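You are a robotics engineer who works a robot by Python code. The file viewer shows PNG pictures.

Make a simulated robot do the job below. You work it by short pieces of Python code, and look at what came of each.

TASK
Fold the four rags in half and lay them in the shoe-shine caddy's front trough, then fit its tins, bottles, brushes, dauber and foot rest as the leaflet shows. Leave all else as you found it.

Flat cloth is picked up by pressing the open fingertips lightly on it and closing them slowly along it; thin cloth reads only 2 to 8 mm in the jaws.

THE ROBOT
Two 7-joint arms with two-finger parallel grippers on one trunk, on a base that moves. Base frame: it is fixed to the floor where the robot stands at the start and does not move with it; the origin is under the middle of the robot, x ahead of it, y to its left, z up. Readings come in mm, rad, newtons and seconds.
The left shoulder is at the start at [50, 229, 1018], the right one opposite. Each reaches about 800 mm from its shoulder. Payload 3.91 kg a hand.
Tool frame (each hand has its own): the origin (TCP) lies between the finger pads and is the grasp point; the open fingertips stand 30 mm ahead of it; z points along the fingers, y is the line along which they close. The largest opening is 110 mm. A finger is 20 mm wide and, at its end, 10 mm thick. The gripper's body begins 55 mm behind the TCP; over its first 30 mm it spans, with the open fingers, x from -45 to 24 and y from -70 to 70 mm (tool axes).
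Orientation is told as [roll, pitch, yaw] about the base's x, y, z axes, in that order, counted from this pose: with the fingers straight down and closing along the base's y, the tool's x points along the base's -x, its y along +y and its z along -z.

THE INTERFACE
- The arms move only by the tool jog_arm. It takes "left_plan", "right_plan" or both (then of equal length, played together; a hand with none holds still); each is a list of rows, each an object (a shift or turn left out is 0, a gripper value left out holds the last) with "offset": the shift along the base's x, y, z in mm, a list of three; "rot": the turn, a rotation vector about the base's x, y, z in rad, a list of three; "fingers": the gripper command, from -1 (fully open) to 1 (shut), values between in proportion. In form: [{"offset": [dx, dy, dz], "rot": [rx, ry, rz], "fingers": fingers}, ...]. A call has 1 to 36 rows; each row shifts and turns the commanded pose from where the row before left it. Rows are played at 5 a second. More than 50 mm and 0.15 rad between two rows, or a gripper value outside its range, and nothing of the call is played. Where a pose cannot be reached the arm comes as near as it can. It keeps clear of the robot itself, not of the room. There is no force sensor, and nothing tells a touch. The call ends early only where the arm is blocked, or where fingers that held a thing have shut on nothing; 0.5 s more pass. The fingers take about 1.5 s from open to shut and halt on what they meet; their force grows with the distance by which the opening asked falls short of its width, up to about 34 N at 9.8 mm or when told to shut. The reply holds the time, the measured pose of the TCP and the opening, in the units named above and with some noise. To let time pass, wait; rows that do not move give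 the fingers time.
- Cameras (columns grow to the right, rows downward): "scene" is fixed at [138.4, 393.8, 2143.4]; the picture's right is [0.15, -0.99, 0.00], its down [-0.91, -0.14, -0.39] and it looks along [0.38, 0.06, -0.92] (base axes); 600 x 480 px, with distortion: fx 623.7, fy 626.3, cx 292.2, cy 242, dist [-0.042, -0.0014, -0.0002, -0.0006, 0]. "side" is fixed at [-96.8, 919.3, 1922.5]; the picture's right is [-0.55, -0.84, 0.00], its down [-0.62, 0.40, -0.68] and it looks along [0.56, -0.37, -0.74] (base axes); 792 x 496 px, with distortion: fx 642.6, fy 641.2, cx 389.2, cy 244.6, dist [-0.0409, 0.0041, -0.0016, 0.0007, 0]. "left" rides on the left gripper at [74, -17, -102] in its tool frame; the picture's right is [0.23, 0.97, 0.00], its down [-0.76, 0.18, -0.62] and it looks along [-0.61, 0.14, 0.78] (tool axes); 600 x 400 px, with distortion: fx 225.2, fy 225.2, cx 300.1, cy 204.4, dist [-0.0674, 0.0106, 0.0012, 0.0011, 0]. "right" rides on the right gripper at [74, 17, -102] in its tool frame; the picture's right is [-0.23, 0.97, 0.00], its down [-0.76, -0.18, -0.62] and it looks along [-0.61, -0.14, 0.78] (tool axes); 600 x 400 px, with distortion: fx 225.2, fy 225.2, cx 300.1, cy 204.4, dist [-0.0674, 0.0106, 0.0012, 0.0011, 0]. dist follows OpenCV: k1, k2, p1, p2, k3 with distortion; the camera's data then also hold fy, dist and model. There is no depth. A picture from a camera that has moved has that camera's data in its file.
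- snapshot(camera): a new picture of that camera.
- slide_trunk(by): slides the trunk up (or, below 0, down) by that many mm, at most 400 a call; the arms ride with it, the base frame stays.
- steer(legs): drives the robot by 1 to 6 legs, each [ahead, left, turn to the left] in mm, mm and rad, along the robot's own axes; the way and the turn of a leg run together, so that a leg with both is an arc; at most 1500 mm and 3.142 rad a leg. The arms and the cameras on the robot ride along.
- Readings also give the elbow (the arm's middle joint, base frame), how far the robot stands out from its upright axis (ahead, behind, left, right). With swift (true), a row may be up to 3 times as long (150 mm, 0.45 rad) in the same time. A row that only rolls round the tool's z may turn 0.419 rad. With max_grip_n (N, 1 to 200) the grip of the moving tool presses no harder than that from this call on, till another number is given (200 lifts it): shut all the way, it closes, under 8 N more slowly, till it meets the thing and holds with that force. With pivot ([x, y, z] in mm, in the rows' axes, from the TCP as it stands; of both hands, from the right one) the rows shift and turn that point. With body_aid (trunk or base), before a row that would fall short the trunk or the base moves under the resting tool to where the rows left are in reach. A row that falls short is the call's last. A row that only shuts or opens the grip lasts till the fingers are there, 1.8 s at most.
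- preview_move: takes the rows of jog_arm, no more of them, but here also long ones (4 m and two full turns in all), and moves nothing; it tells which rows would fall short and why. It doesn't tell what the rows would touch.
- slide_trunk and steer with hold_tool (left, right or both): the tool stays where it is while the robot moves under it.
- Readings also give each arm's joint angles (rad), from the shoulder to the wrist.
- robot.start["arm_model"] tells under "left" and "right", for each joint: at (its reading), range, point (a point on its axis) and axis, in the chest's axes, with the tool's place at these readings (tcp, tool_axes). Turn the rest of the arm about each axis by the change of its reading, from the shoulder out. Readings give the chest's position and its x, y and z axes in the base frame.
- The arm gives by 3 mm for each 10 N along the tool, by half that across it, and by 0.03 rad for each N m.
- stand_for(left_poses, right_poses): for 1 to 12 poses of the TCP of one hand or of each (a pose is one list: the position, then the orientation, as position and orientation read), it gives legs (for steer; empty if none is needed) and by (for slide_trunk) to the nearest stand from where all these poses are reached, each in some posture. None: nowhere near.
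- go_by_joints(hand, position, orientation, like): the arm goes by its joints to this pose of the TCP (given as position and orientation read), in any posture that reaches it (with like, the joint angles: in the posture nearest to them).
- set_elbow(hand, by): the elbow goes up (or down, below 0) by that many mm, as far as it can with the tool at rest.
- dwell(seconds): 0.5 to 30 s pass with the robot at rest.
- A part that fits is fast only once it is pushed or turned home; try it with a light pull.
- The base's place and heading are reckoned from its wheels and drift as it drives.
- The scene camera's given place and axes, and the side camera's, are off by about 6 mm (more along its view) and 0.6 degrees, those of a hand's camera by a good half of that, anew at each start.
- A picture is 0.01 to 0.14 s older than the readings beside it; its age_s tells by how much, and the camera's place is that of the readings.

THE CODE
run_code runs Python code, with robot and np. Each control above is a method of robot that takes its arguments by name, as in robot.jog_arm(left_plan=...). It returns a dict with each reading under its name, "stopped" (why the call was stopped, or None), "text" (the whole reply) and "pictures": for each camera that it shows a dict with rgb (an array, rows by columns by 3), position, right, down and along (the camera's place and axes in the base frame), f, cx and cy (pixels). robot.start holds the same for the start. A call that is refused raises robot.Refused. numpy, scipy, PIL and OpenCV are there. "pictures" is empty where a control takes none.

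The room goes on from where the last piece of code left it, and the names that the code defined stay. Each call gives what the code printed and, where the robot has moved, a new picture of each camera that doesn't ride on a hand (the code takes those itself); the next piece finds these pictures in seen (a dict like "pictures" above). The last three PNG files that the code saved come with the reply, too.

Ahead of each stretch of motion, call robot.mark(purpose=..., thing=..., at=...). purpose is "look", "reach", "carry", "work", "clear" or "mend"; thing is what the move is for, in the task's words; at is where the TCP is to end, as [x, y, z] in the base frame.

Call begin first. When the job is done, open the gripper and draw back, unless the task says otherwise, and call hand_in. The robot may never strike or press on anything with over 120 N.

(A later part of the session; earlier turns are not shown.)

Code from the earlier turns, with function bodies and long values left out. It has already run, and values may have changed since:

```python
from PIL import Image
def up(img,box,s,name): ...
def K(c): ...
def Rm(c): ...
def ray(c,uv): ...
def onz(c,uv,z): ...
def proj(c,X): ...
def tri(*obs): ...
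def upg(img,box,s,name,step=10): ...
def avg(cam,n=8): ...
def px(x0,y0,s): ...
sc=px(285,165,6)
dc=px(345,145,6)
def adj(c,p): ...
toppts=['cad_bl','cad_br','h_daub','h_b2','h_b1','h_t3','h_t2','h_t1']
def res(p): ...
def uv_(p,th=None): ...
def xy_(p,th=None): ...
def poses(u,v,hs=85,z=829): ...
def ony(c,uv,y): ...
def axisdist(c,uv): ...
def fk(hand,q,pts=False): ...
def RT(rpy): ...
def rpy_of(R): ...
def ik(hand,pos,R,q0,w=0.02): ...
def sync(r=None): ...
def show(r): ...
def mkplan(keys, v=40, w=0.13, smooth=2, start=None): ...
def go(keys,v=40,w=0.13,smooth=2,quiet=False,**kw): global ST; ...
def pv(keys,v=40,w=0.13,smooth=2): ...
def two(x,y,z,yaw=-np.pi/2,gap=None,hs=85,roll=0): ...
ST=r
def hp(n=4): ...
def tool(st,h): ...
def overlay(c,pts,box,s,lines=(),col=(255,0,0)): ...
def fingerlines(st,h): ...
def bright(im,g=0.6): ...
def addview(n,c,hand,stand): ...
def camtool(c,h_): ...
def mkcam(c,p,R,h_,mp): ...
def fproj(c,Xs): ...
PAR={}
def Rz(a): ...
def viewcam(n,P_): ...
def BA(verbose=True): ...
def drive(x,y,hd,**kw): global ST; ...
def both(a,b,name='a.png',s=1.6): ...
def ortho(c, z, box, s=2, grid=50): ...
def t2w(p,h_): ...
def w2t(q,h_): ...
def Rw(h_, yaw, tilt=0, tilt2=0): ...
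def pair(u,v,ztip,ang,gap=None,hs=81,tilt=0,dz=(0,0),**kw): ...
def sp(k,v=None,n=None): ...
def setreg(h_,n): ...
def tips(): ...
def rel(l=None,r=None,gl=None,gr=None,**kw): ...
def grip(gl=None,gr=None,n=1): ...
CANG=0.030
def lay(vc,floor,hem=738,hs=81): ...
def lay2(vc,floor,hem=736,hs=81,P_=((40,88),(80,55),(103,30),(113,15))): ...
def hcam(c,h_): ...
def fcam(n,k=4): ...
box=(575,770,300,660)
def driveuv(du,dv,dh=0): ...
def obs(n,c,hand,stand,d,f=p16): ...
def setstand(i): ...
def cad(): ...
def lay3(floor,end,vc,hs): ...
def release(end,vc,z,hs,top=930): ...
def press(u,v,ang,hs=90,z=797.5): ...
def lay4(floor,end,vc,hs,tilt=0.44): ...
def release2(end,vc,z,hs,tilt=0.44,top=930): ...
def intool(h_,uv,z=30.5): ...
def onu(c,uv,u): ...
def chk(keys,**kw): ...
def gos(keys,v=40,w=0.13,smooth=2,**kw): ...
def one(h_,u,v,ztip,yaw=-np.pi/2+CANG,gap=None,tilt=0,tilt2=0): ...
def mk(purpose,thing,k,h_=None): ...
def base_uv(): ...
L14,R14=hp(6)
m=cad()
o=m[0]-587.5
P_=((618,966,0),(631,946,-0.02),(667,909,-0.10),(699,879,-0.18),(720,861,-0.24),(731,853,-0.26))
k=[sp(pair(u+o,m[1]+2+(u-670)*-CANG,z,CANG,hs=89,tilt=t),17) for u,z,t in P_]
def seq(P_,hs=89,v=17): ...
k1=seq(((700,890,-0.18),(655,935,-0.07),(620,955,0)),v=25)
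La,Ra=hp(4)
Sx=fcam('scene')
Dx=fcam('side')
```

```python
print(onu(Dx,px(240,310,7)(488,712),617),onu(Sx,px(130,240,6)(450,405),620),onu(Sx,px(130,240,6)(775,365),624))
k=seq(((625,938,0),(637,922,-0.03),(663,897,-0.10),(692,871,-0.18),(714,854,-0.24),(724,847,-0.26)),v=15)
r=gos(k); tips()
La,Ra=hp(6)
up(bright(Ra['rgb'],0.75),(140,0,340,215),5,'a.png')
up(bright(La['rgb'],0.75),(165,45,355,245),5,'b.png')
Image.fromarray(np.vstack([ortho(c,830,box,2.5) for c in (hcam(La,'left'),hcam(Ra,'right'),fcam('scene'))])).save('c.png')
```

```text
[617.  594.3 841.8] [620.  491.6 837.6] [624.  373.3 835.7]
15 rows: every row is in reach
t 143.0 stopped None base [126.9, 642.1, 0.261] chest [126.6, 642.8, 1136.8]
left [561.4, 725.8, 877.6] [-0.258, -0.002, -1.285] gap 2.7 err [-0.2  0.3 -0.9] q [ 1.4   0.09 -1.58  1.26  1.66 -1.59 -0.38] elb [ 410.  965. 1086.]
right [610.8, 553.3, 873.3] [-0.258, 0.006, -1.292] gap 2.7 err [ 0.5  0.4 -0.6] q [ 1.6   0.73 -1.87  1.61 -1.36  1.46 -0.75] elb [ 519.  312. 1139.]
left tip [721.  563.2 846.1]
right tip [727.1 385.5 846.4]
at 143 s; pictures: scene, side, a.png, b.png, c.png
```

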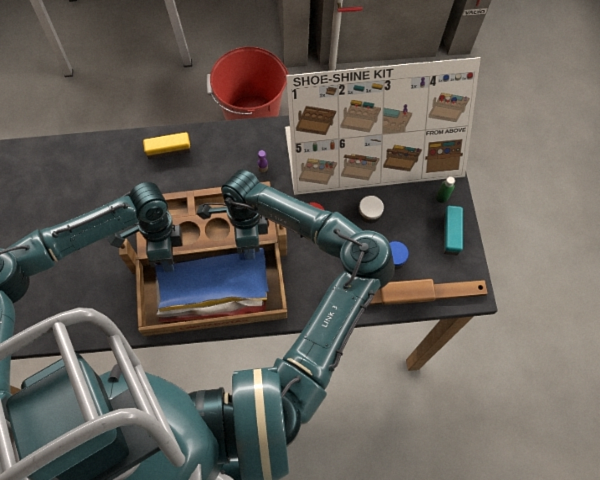

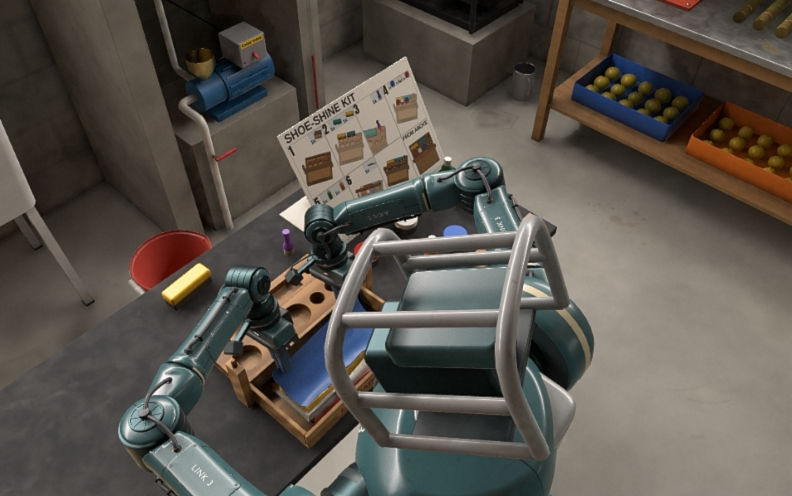

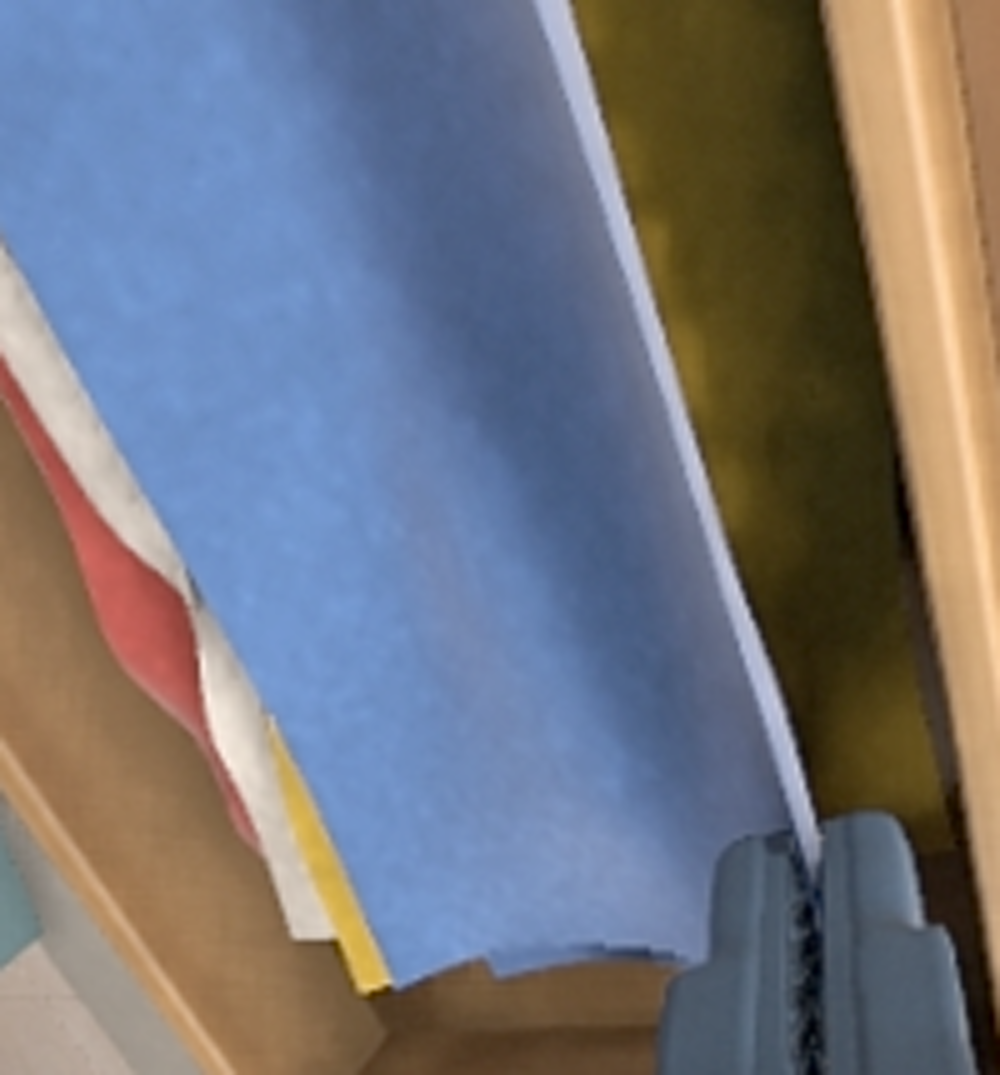

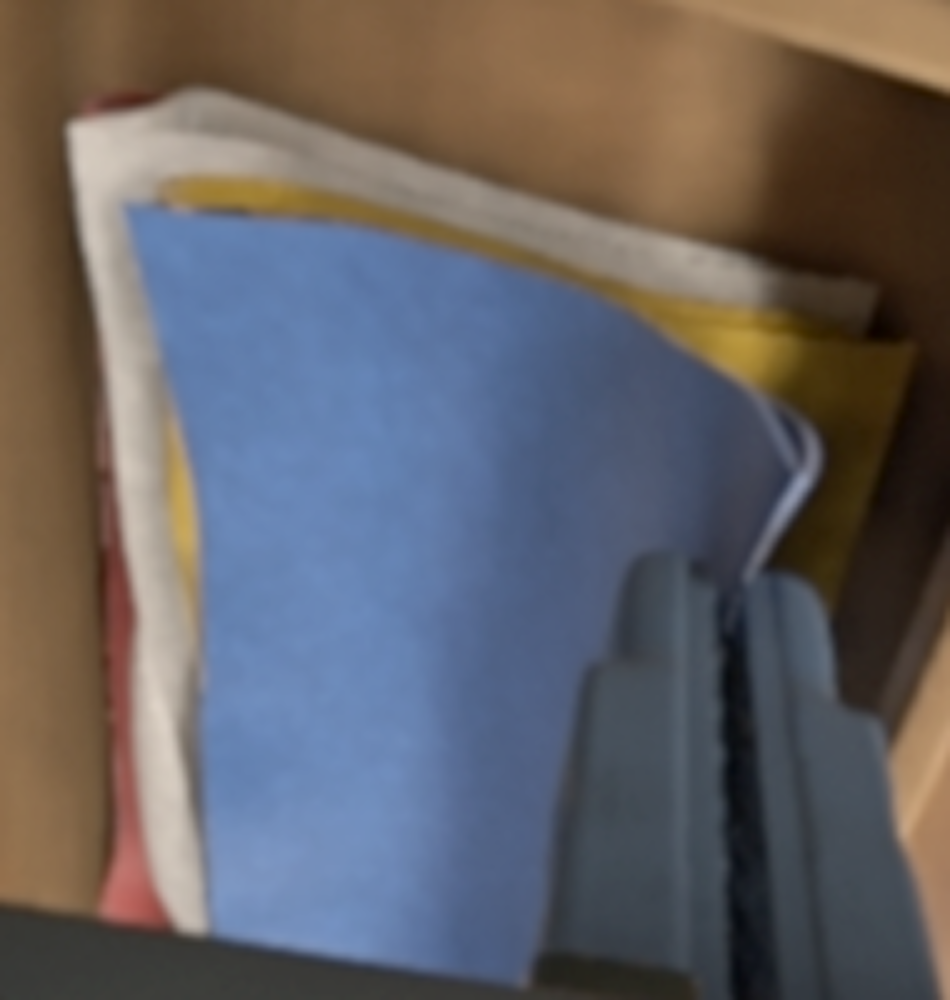

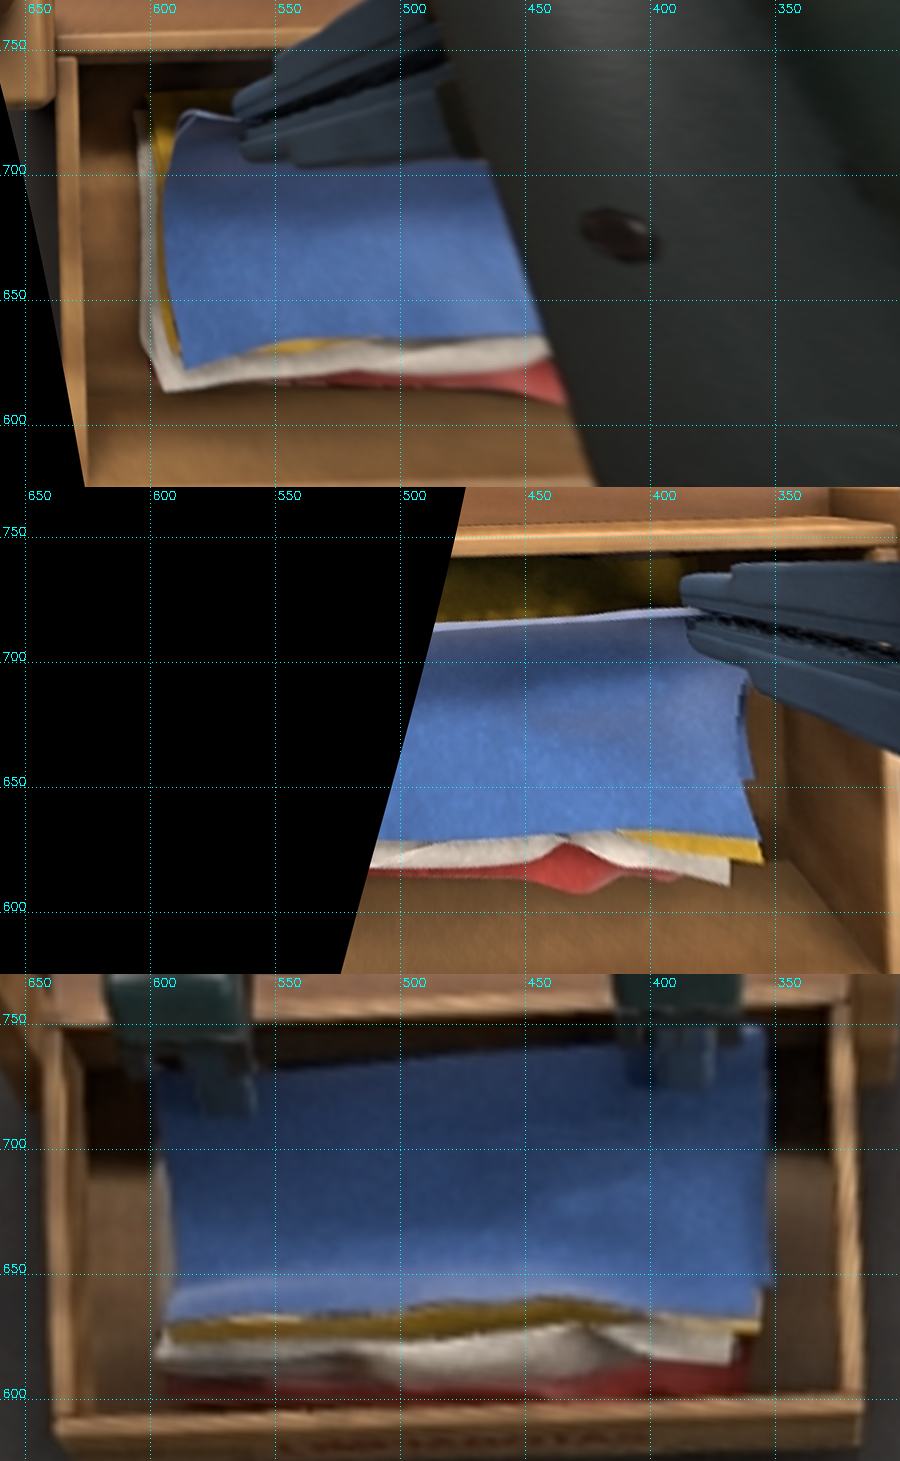

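```python
def pp(u,z,gap,t,dv=0): return pair(u+o,m[1]+2+dv+(u-670)*-CANG,z,CANG,gap,hs=89,tilt=t)
mk('clear','blue rag',pp(720,960,50,0),'left')
k=[sp(pp(724,847,16,-0.26),n=3),sp(pp(725,849,16,-0.26),n=2),sp(pp(731,885,18,-0.22),18),pp(720,960,50,0)]
r=gos(k,smooth=1)
L15,R15=hp(6); ST15=ST; both(L15,R15)
S15,D15=fcam('scene'),fcam('side')
Image.fromarray(np.vstack([ortho(c,830,box,2.5) for c in (hcam(L15,'left'),hcam(R15,'right'),S15)])).save('c.png')
```

```text
11 rows: every row is in reach
t 146.1 stopped None base [126.9, 642.1, 0.261] chest [126.7, 642.8, 1136.4]
left [550.1, 722.6, 991.8] [0.0, -0.002, -1.285] gap 49.5 err [-0.2  0.1 -0.7] q [ 1.64  0.16 -1.51  1.56  1.64 -1.65 -0.15] elb [ 406.  986. 1158.]
right [598.8, 549.9, 987.6] [-0.003, 0.001, -1.291] gap 49.5 err [-0.1  0.1 -0.3] q [ 1.83  0.88 -1.76  1.91 -1.41  1.53 -0.58] elb [ 492.  269. 1188.]
at 146 s; pictures: scene, side, a.png, c.png
```

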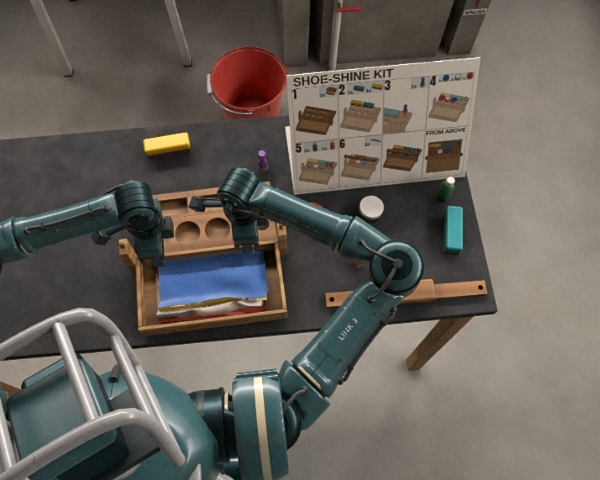

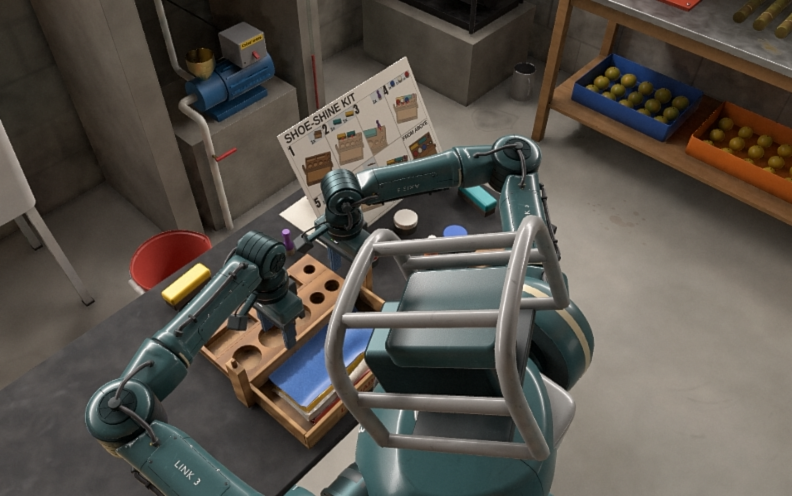

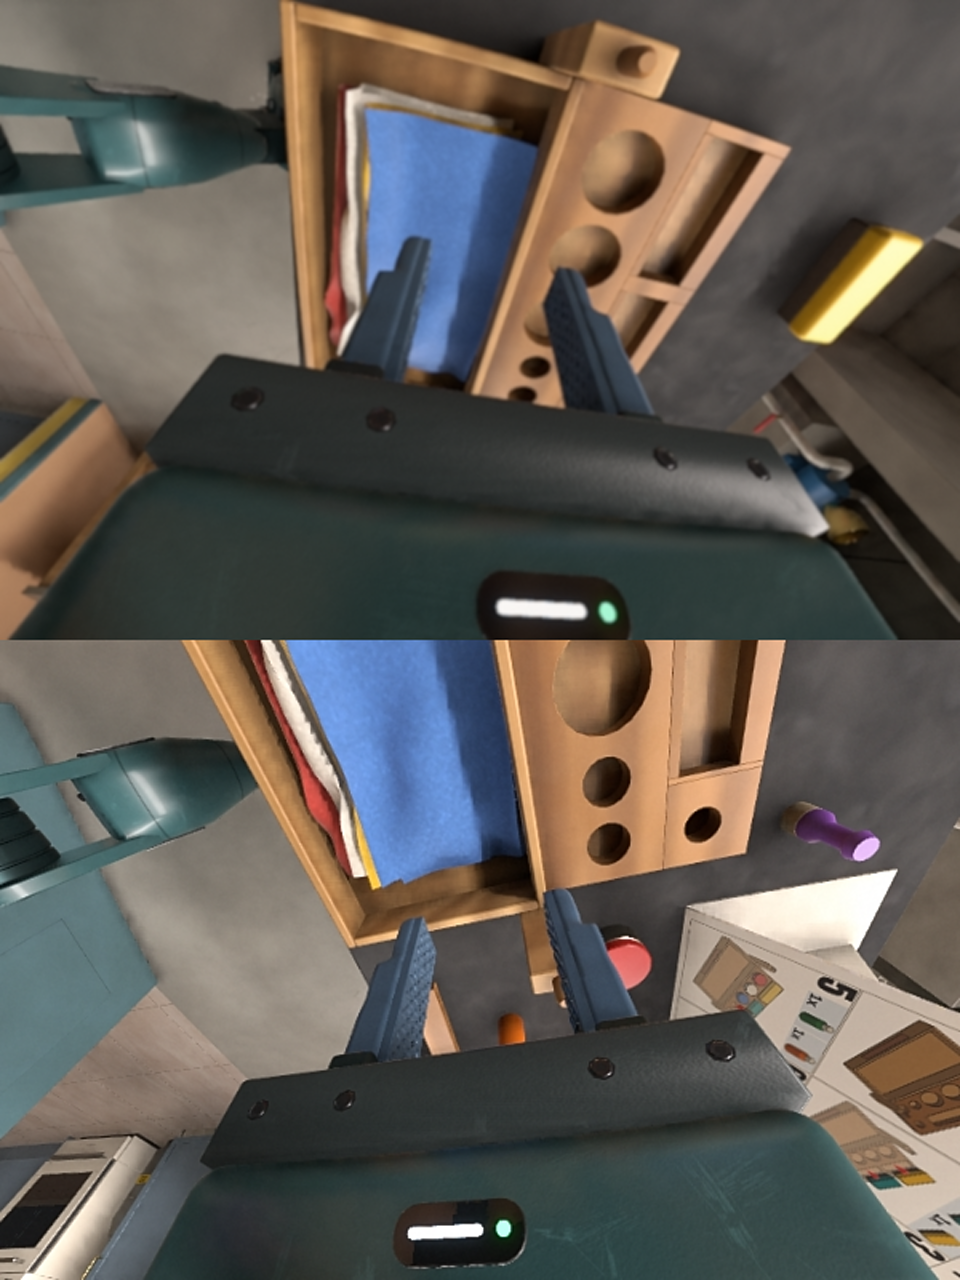

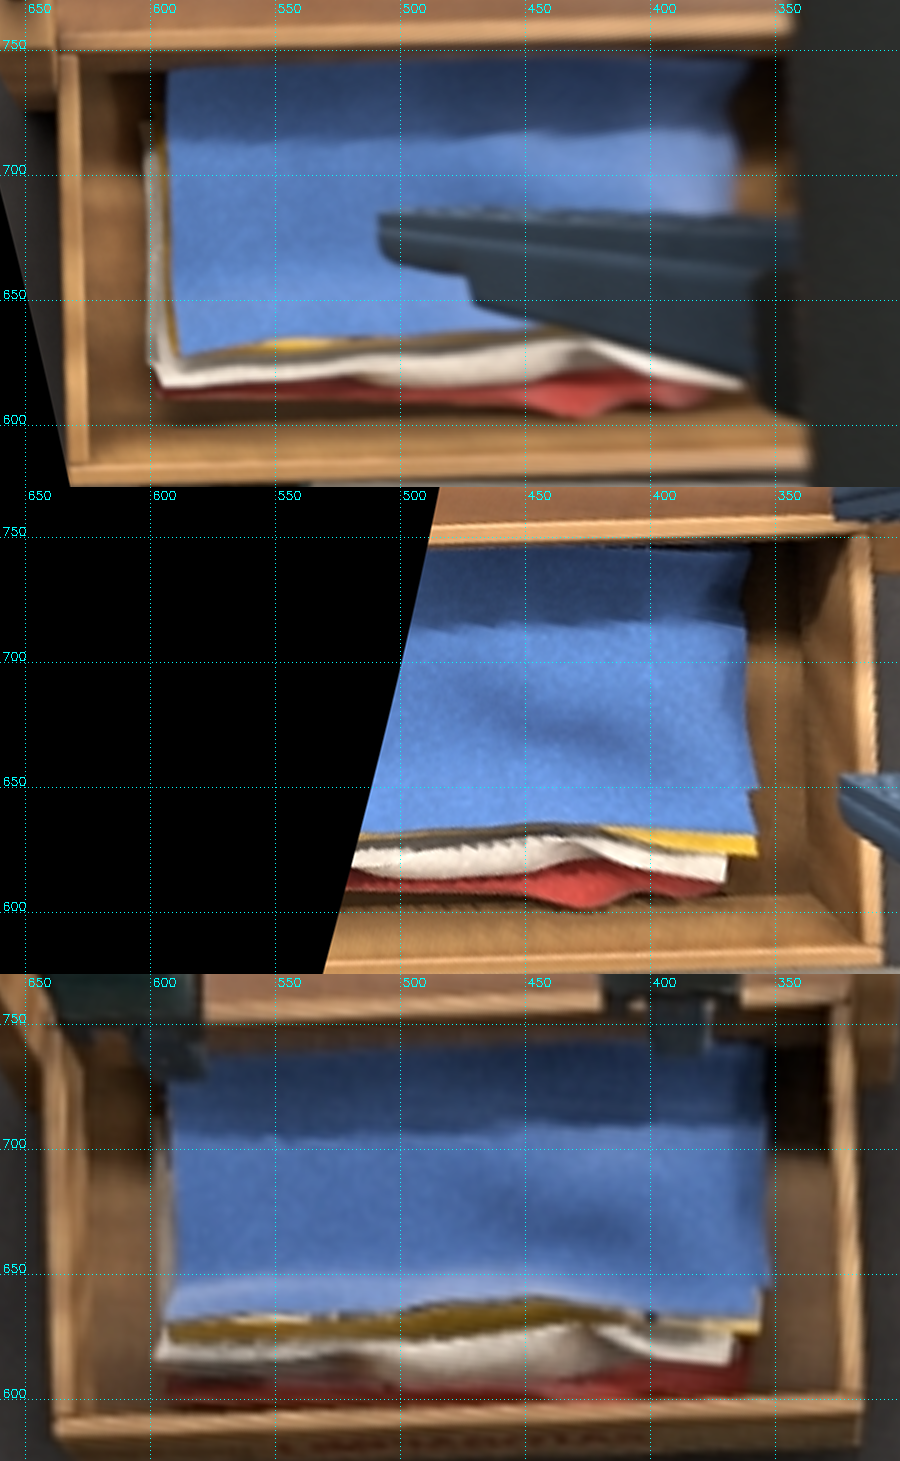

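```python
for k_ in ['h_t1','h_t2','h_t3','h_b1','h_b2','h_daub','cad_bl','cad_br','pegL','pegR','daub','red','white','blue','orange','green','fr_hl','fr_hr','leaf_l']: print(k_,np.round(uv_(PAR['X'+k_]),1))
DZ=np.mean([PAR['X'+k_][2] for k_ in toppts]);print(DZ)
bx=(750,935,310,660)
Image.fromarray(np.vstack([ortho(viewcam(n,PAR),DZ,bx,4,grid=20) for n in ('L4','R4')])).save('a.png')
Image.fromarray(np.vstack([ortho(viewcam(n,PAR),DZ,bx,4,grid=20) for n in ('S','L10')])).save('b.png')
upg(bright(R15['rgb'],0.8),(400,90,600,330),5,'c.png')
```

```text
h_t1 [803.3 594.6 823.6]
h_t2 [805.4 525.5 823.1]
h_t3 [808.2 456.9 823. ]
h_b1 [809.6 397.3 823.7]
h_b2 [811.2 352.1 823.4]
h_daub [881.2 353.7 823.3]
cad_bl [909.1 643.8 823.2]
cad_br [919.2 325.  824. ]
pegL [744.  648.  944.3]
pegR [753.5 312.2 943.7]
daub [970.5 337.5 868.6]
red [822.  232.9 832.2]
white [826.2  95.4 832.8]
blue [706.7  56.6 832.3]
orange [705.6 145.  888.9]
green [848.2 -84.1 888.9]
fr_hl [618.6 212.4 812.2]
fr_hr [ 612.9 -124.8  812. ]
leaf_l [888.9 269.8 801.9]
823.4249465893924
at 146 s; pictures: a.png, b.png, c.png
```

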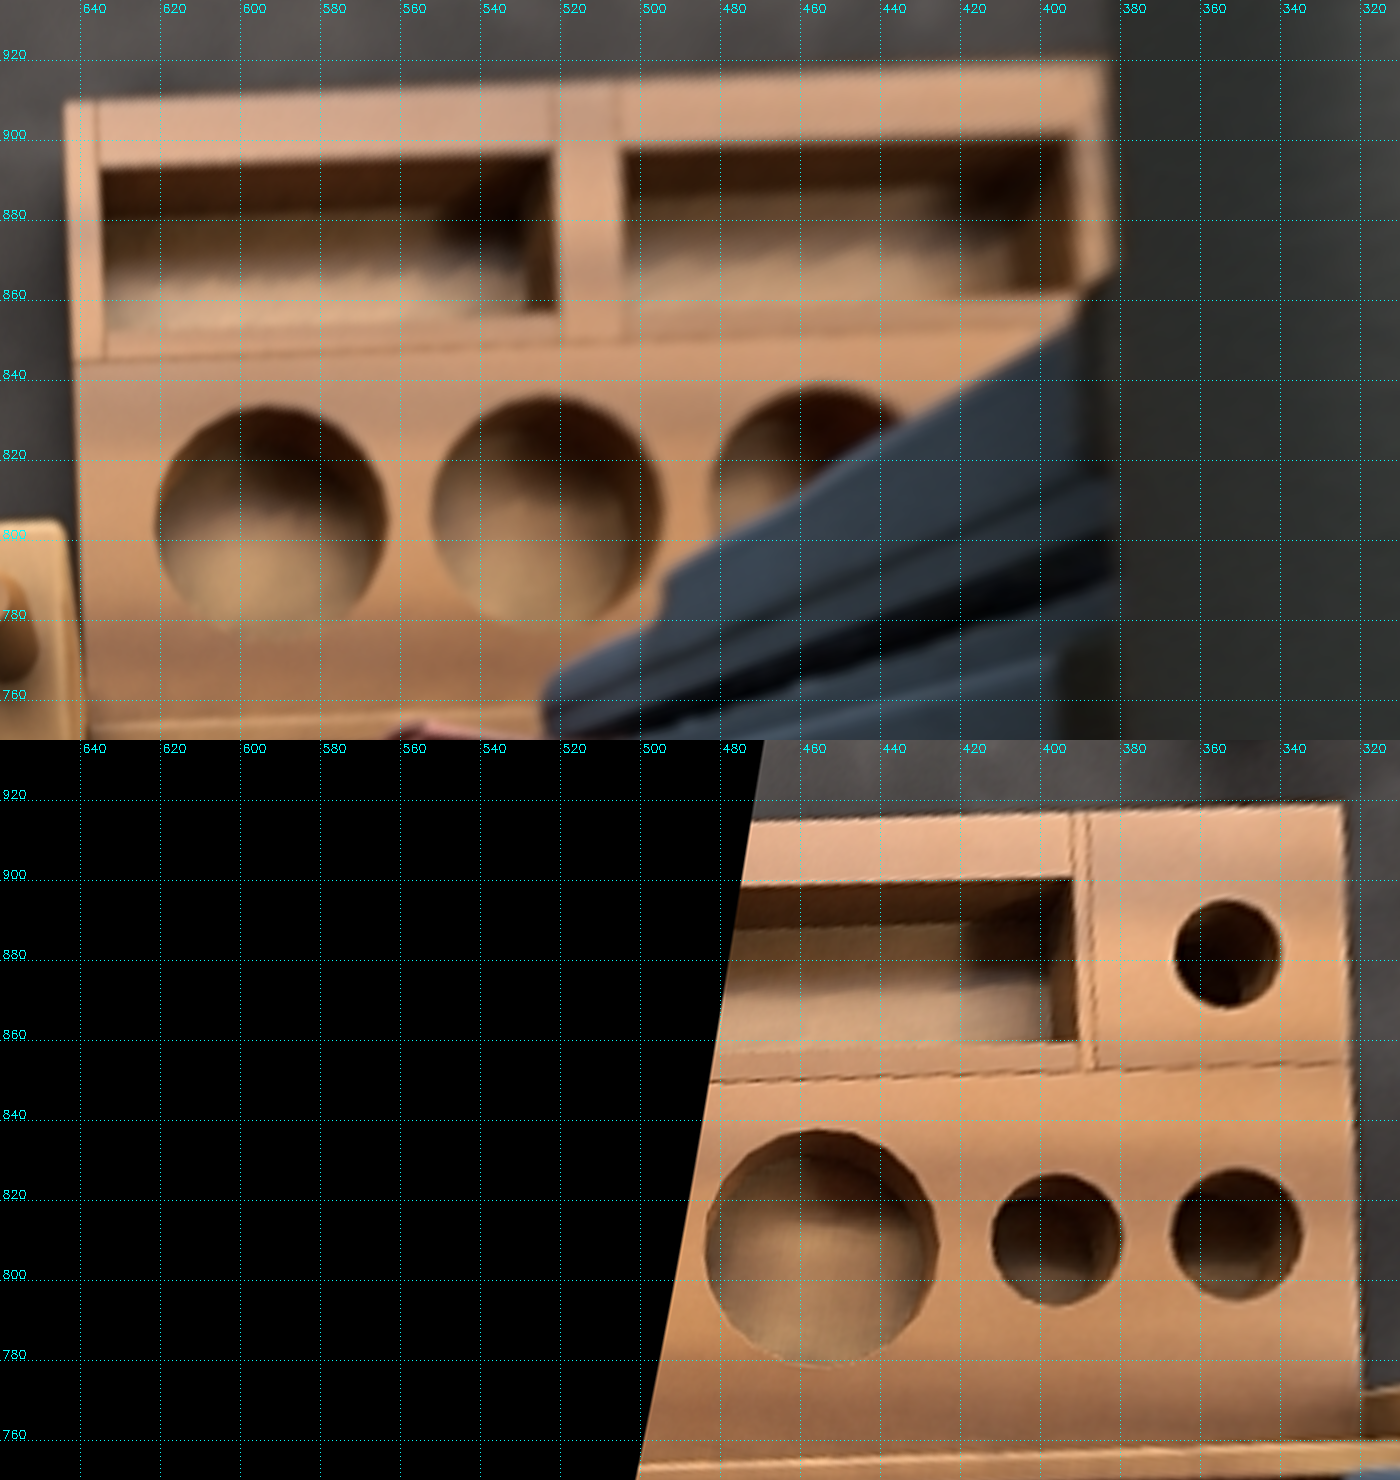

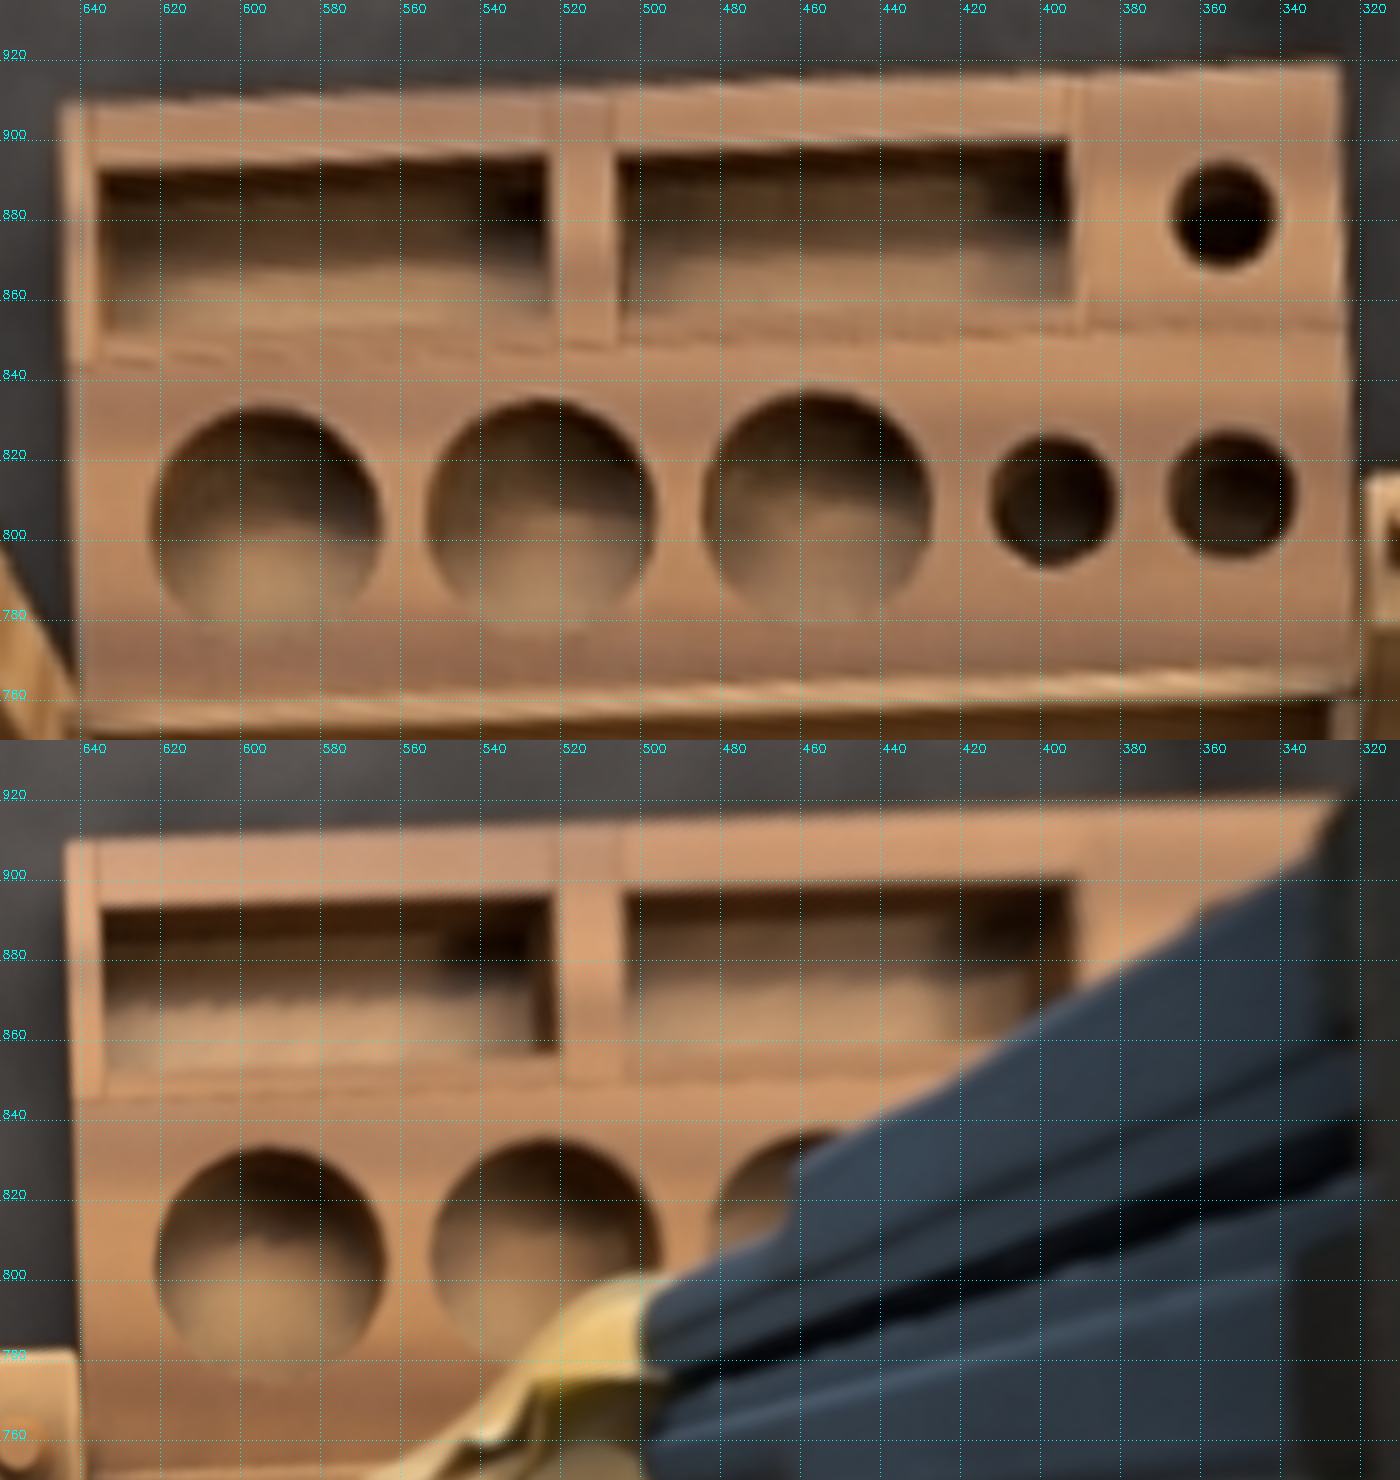

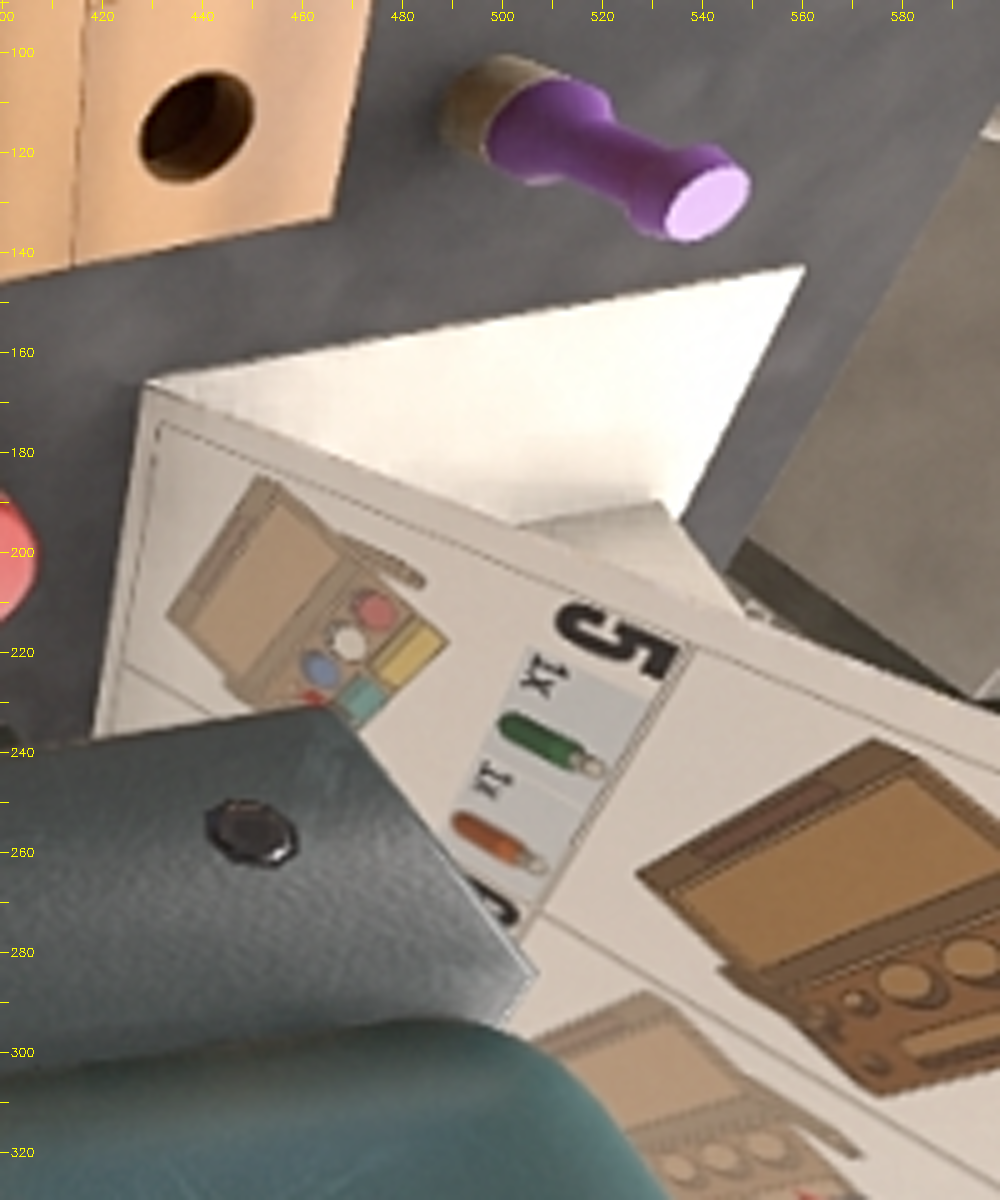

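```python
Sc,Dc=viewcam('S',PAR),viewcam('D',PAR)
for nm,a,b in (('teal nl',sc(968,498),dc(845,368)),('teal nr',sc(1066,503),dc(910,336)),('teal fr',sc(1066,256),dc(742,193)),('teal fl',sc(976,243),dc(680,229)),('teal bot nl',sc(957,531),dc(839,433)),('teal bot nr',sc(1040,540),dc(899,404)),
   ('pad l far',sc(578,709),dc(730,688)),('pad r far',sc(885,686),dc(918,528)),('pad l near',sc(590,815),dc(812,745)),('pad r near',sc(899,792),dc(1005,577))):
    q,e=tri((Sc,a),(Dc,b));print(nm,np.round(uv_(q),1),e)
for z in (836,):
    Image.fromarray(np.vstack([np.hstack([ortho(viewcam(n,PAR),z,(1010,1110,490,650),4,grid=20) for n in nn]) for nn in (('S','D'),('R2','L10'),('L7','L4'))])).save('a.png')
Image.fromarray(np.hstack([ortho(viewcam(n,PAR),836,(660,820,-140,-40),4,grid=20) for n in ('S','D','L1')])).save('b.png')
Image.fromarray(np.hstack([ortho(viewcam(n,PAR),832.5,bb,6,grid=10) for n,bb in (('L1',(665,750,10,100)),('R10',(780,865,190,280)))])).save('c.png')
```

```text
teal nl [704.2 -56.7 841.2] [0.8, 0.8]
teal nr [700.5 -95.7 834.1] [0.2, 0.2]
teal fr [ 801.4 -115.6  836.2] [0.9, 0.9]
teal fl [809.7 -82.8 833.8] [0.7, 0.7]
teal bot nl [706.3 -63.  798.3] [0.4, 0.4]
teal bot nr [700.  -95.4 795.9] [0.0, 0.0]
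pad l far [638.8 100.5 831.9] [0.1, 0.1]
pad r far [636.9 -15.1 829.9] [0.1, 0.1]
pad l near [598.4 102.6 832.9] [0.7, 0.7]
pad r near [594.  -10.9 836.9] [0.1, 0.1]
at 146 s; pictures: a.png, b.png, c.png
```

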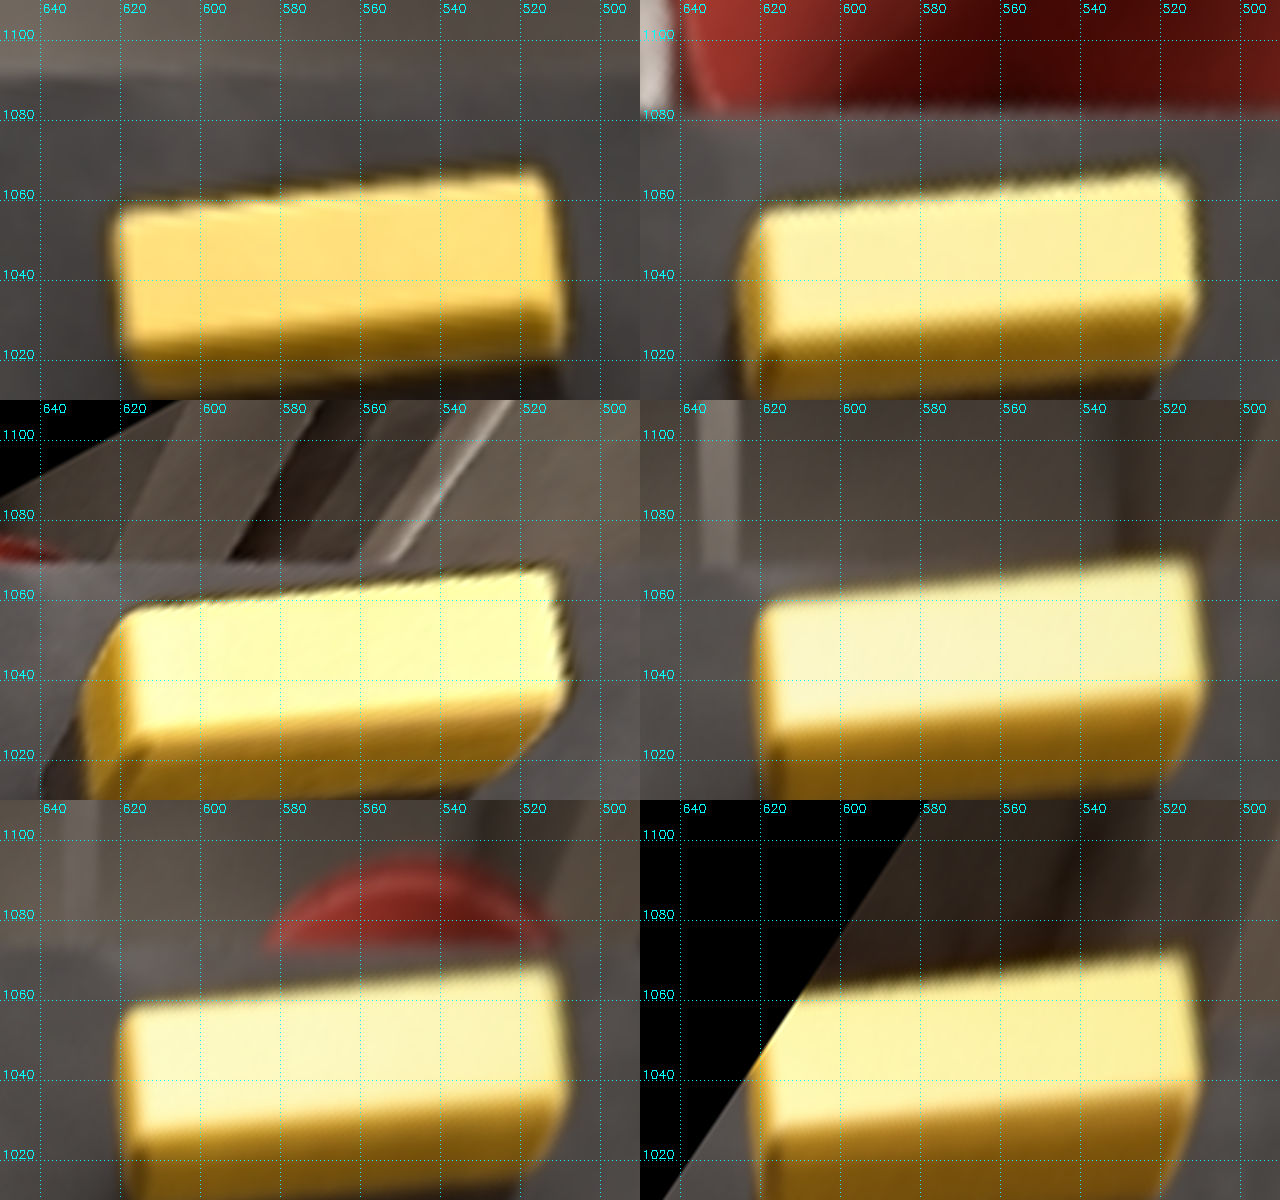

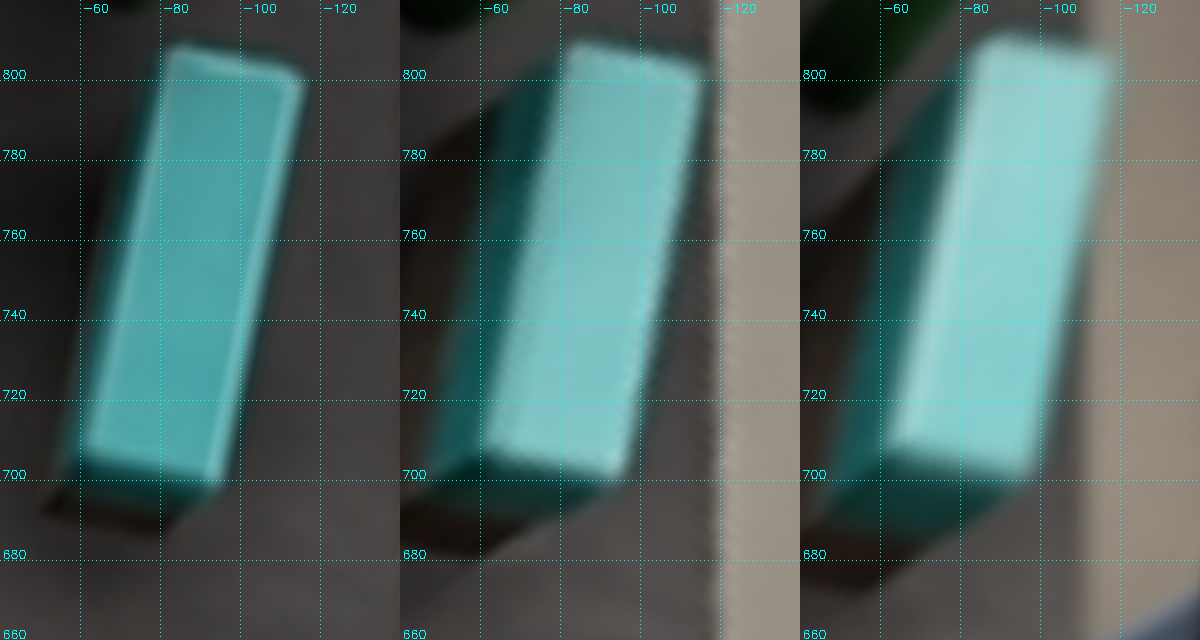

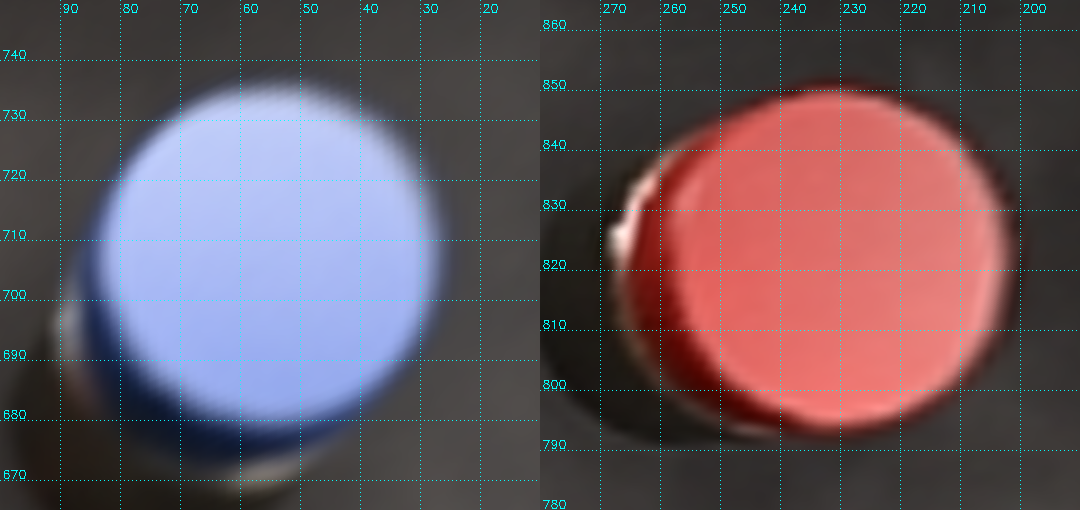

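```python
s6=px(280,50,6); d5=px(270,50,5)
LF={}
for nm,a,b in (('tl',s6(40,152),d5(35,432)),('tr',s6(1203,45),d5(680,32)),('bl',s6(85,868),d5(325,1012))):
    q,e=tri((Sc,a),(Dc,b));LF[nm]=uv_(q);print(nm,np.round(uv_(q),1),e)
b,hd=base_uv(); print(b,hd)
du,dv=430-b[0],390-b[1]; print(du,dv)
def sh(h_,u,v,z,yaw=-np.pi/2+CANG,gap=None): return one(h_,u-du,v-dv,z,yaw,gap)
Y=-np.pi/2
pre={**sh('left',1046,565,940,Y+0.099,62),**sh('right',755,-88,950,-0.203,62)}
print('brushes'); pv([pre,{**sh('left',1046,565,819,Y+0.099),**sh('right',755,-88,819,-0.203)},{**sh('left',1020,565,900,Y+0.05),**sh('right',760,-88,930,-0.203)},{**sh('left',874,578,870),**sh('right',800,100,960,-0.9)},sh('left',874,578,826)])
print('teal'); pv([pre,{**sh('left',850,700,950),**sh('right',760,-88,930,-0.203)},sh('right',835,310,960),sh('right',878,448,880),sh('right',878,448,826)])
print('dauber L'); pv([pre,sh('left',970,337,920),sh('left',970,337,850),sh('left',881,353,900)])
print('red L'); pv([pre,sh('left',830,330,960),sh('left',822,233,900),sh('left',822,233,815),sh('left',830,300,960),sh('left',804,593,900),sh('left',804,593,826)])
print('white R'); pv([pre,{**sh('left',850,750,950),**sh('right',826,95,900)},sh('right',826,95,815),sh('right',835,300,960),sh('right',806,524,900),sh('right',806,524,826)])
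print('bottles R'); pv([pre,{**sh('left',850,750,950),**sh('right',706,145,930)},sh('right',706,145,860),sh('right',750,200,990),sh('right',810,396,940),sh('right',848,-84,950),sh('right',848,-84,860)])
```

```text
tl [1040.9  271.3 1061.3] [0.3, 0.3]
tr [1048.7 -148.9 1060.6] [0.2, 0.2]
bl [887.7 269.8 805.2] [0.3, 0.3]
[287.61899188 591.89930608] 0.007451159682217406
142.38100812397124 -201.8993060774784
brushes
28 rows: every row is in reach
teal
37 rows: every row is in reach
dauber L
25 rows: every row is in reach
red L
41 rows: every row is in reach
white R
42 rows: every row is in reach
bottles R
52 rows: every row is in reach
at 146 s; pictures: scene, side
```

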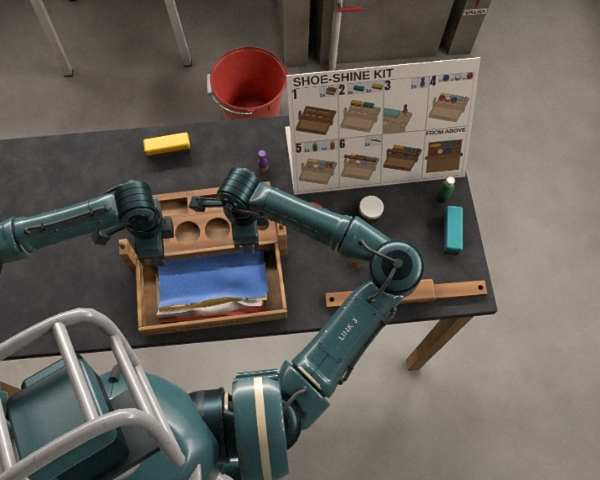

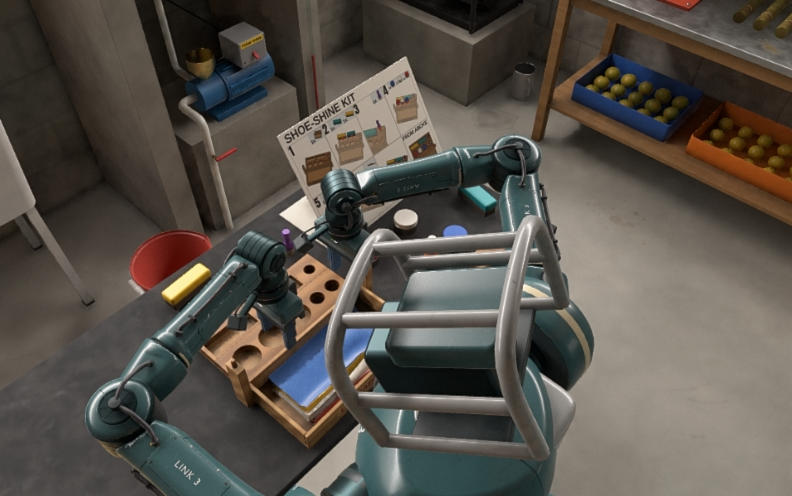

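```python
mk('reach','brushes',one('left',1046,565,819),'left')
pre={**sh('left',1046,565,925,Y+0.099,64),**sh('right',755,-88,935,-0.203,64)}
k=[{**one('left',800,630,978,Y+0.06,56),**one('right',680,280,978,-1.05,56)},pre]
r=gos(k,v=45,w=0.14)
r=driveuv(du,dv)
L16,R16=hp(6); ST16=ST; both(L16,R16)
```

```text
13 rows: every row is in reach
t 149.1 stopped None base [126.9, 642.1, 0.261] chest [126.5, 642.7, 1136.5]
left [679.7, 967.3, 956.8] [-0.002, 0.002, -1.222] gap 63.6 err [-0.   0.7 -0.7] q [ 1.57  0.32 -1.53  0.86  1.55 -1.6  -0.94] elb [ 386. 1030. 1138.]
right [560.8, 259.4, 963.2] [0.004, 0.0, 0.052] gap 63.2 err [ 0.1 -0.4  0.3] q [ 1.8   1.71 -1.72  1.97 -1.57  1.65 -2.68] elb [ 291.  129. 1128.]
leg [ 139.87061134 -203.64649114] 0.0
t 151.6 stopped None base [315.8, 483.5, 0.259] chest [312.3, 484.4, 1136.6]
left [865.8, 807.9, 957.1] [0.0, 0.002, -1.223] gap 63.6 err [0. 0. 0.] q [ 1.57  0.32 -1.53  0.86  1.54 -1.6  -0.94] elb [ 573.  872. 1138.]
right [746.1, 101.1, 963.5] [0.002, 0.0, 0.051] gap 63.2 err [0. 0. 0.] q [ 1.8   1.71 -1.72  1.97 -1.57  1.65 -2.68] elb [ 476.  -30. 1128.]
at 152 s; pictures: scene, side, a.png
```

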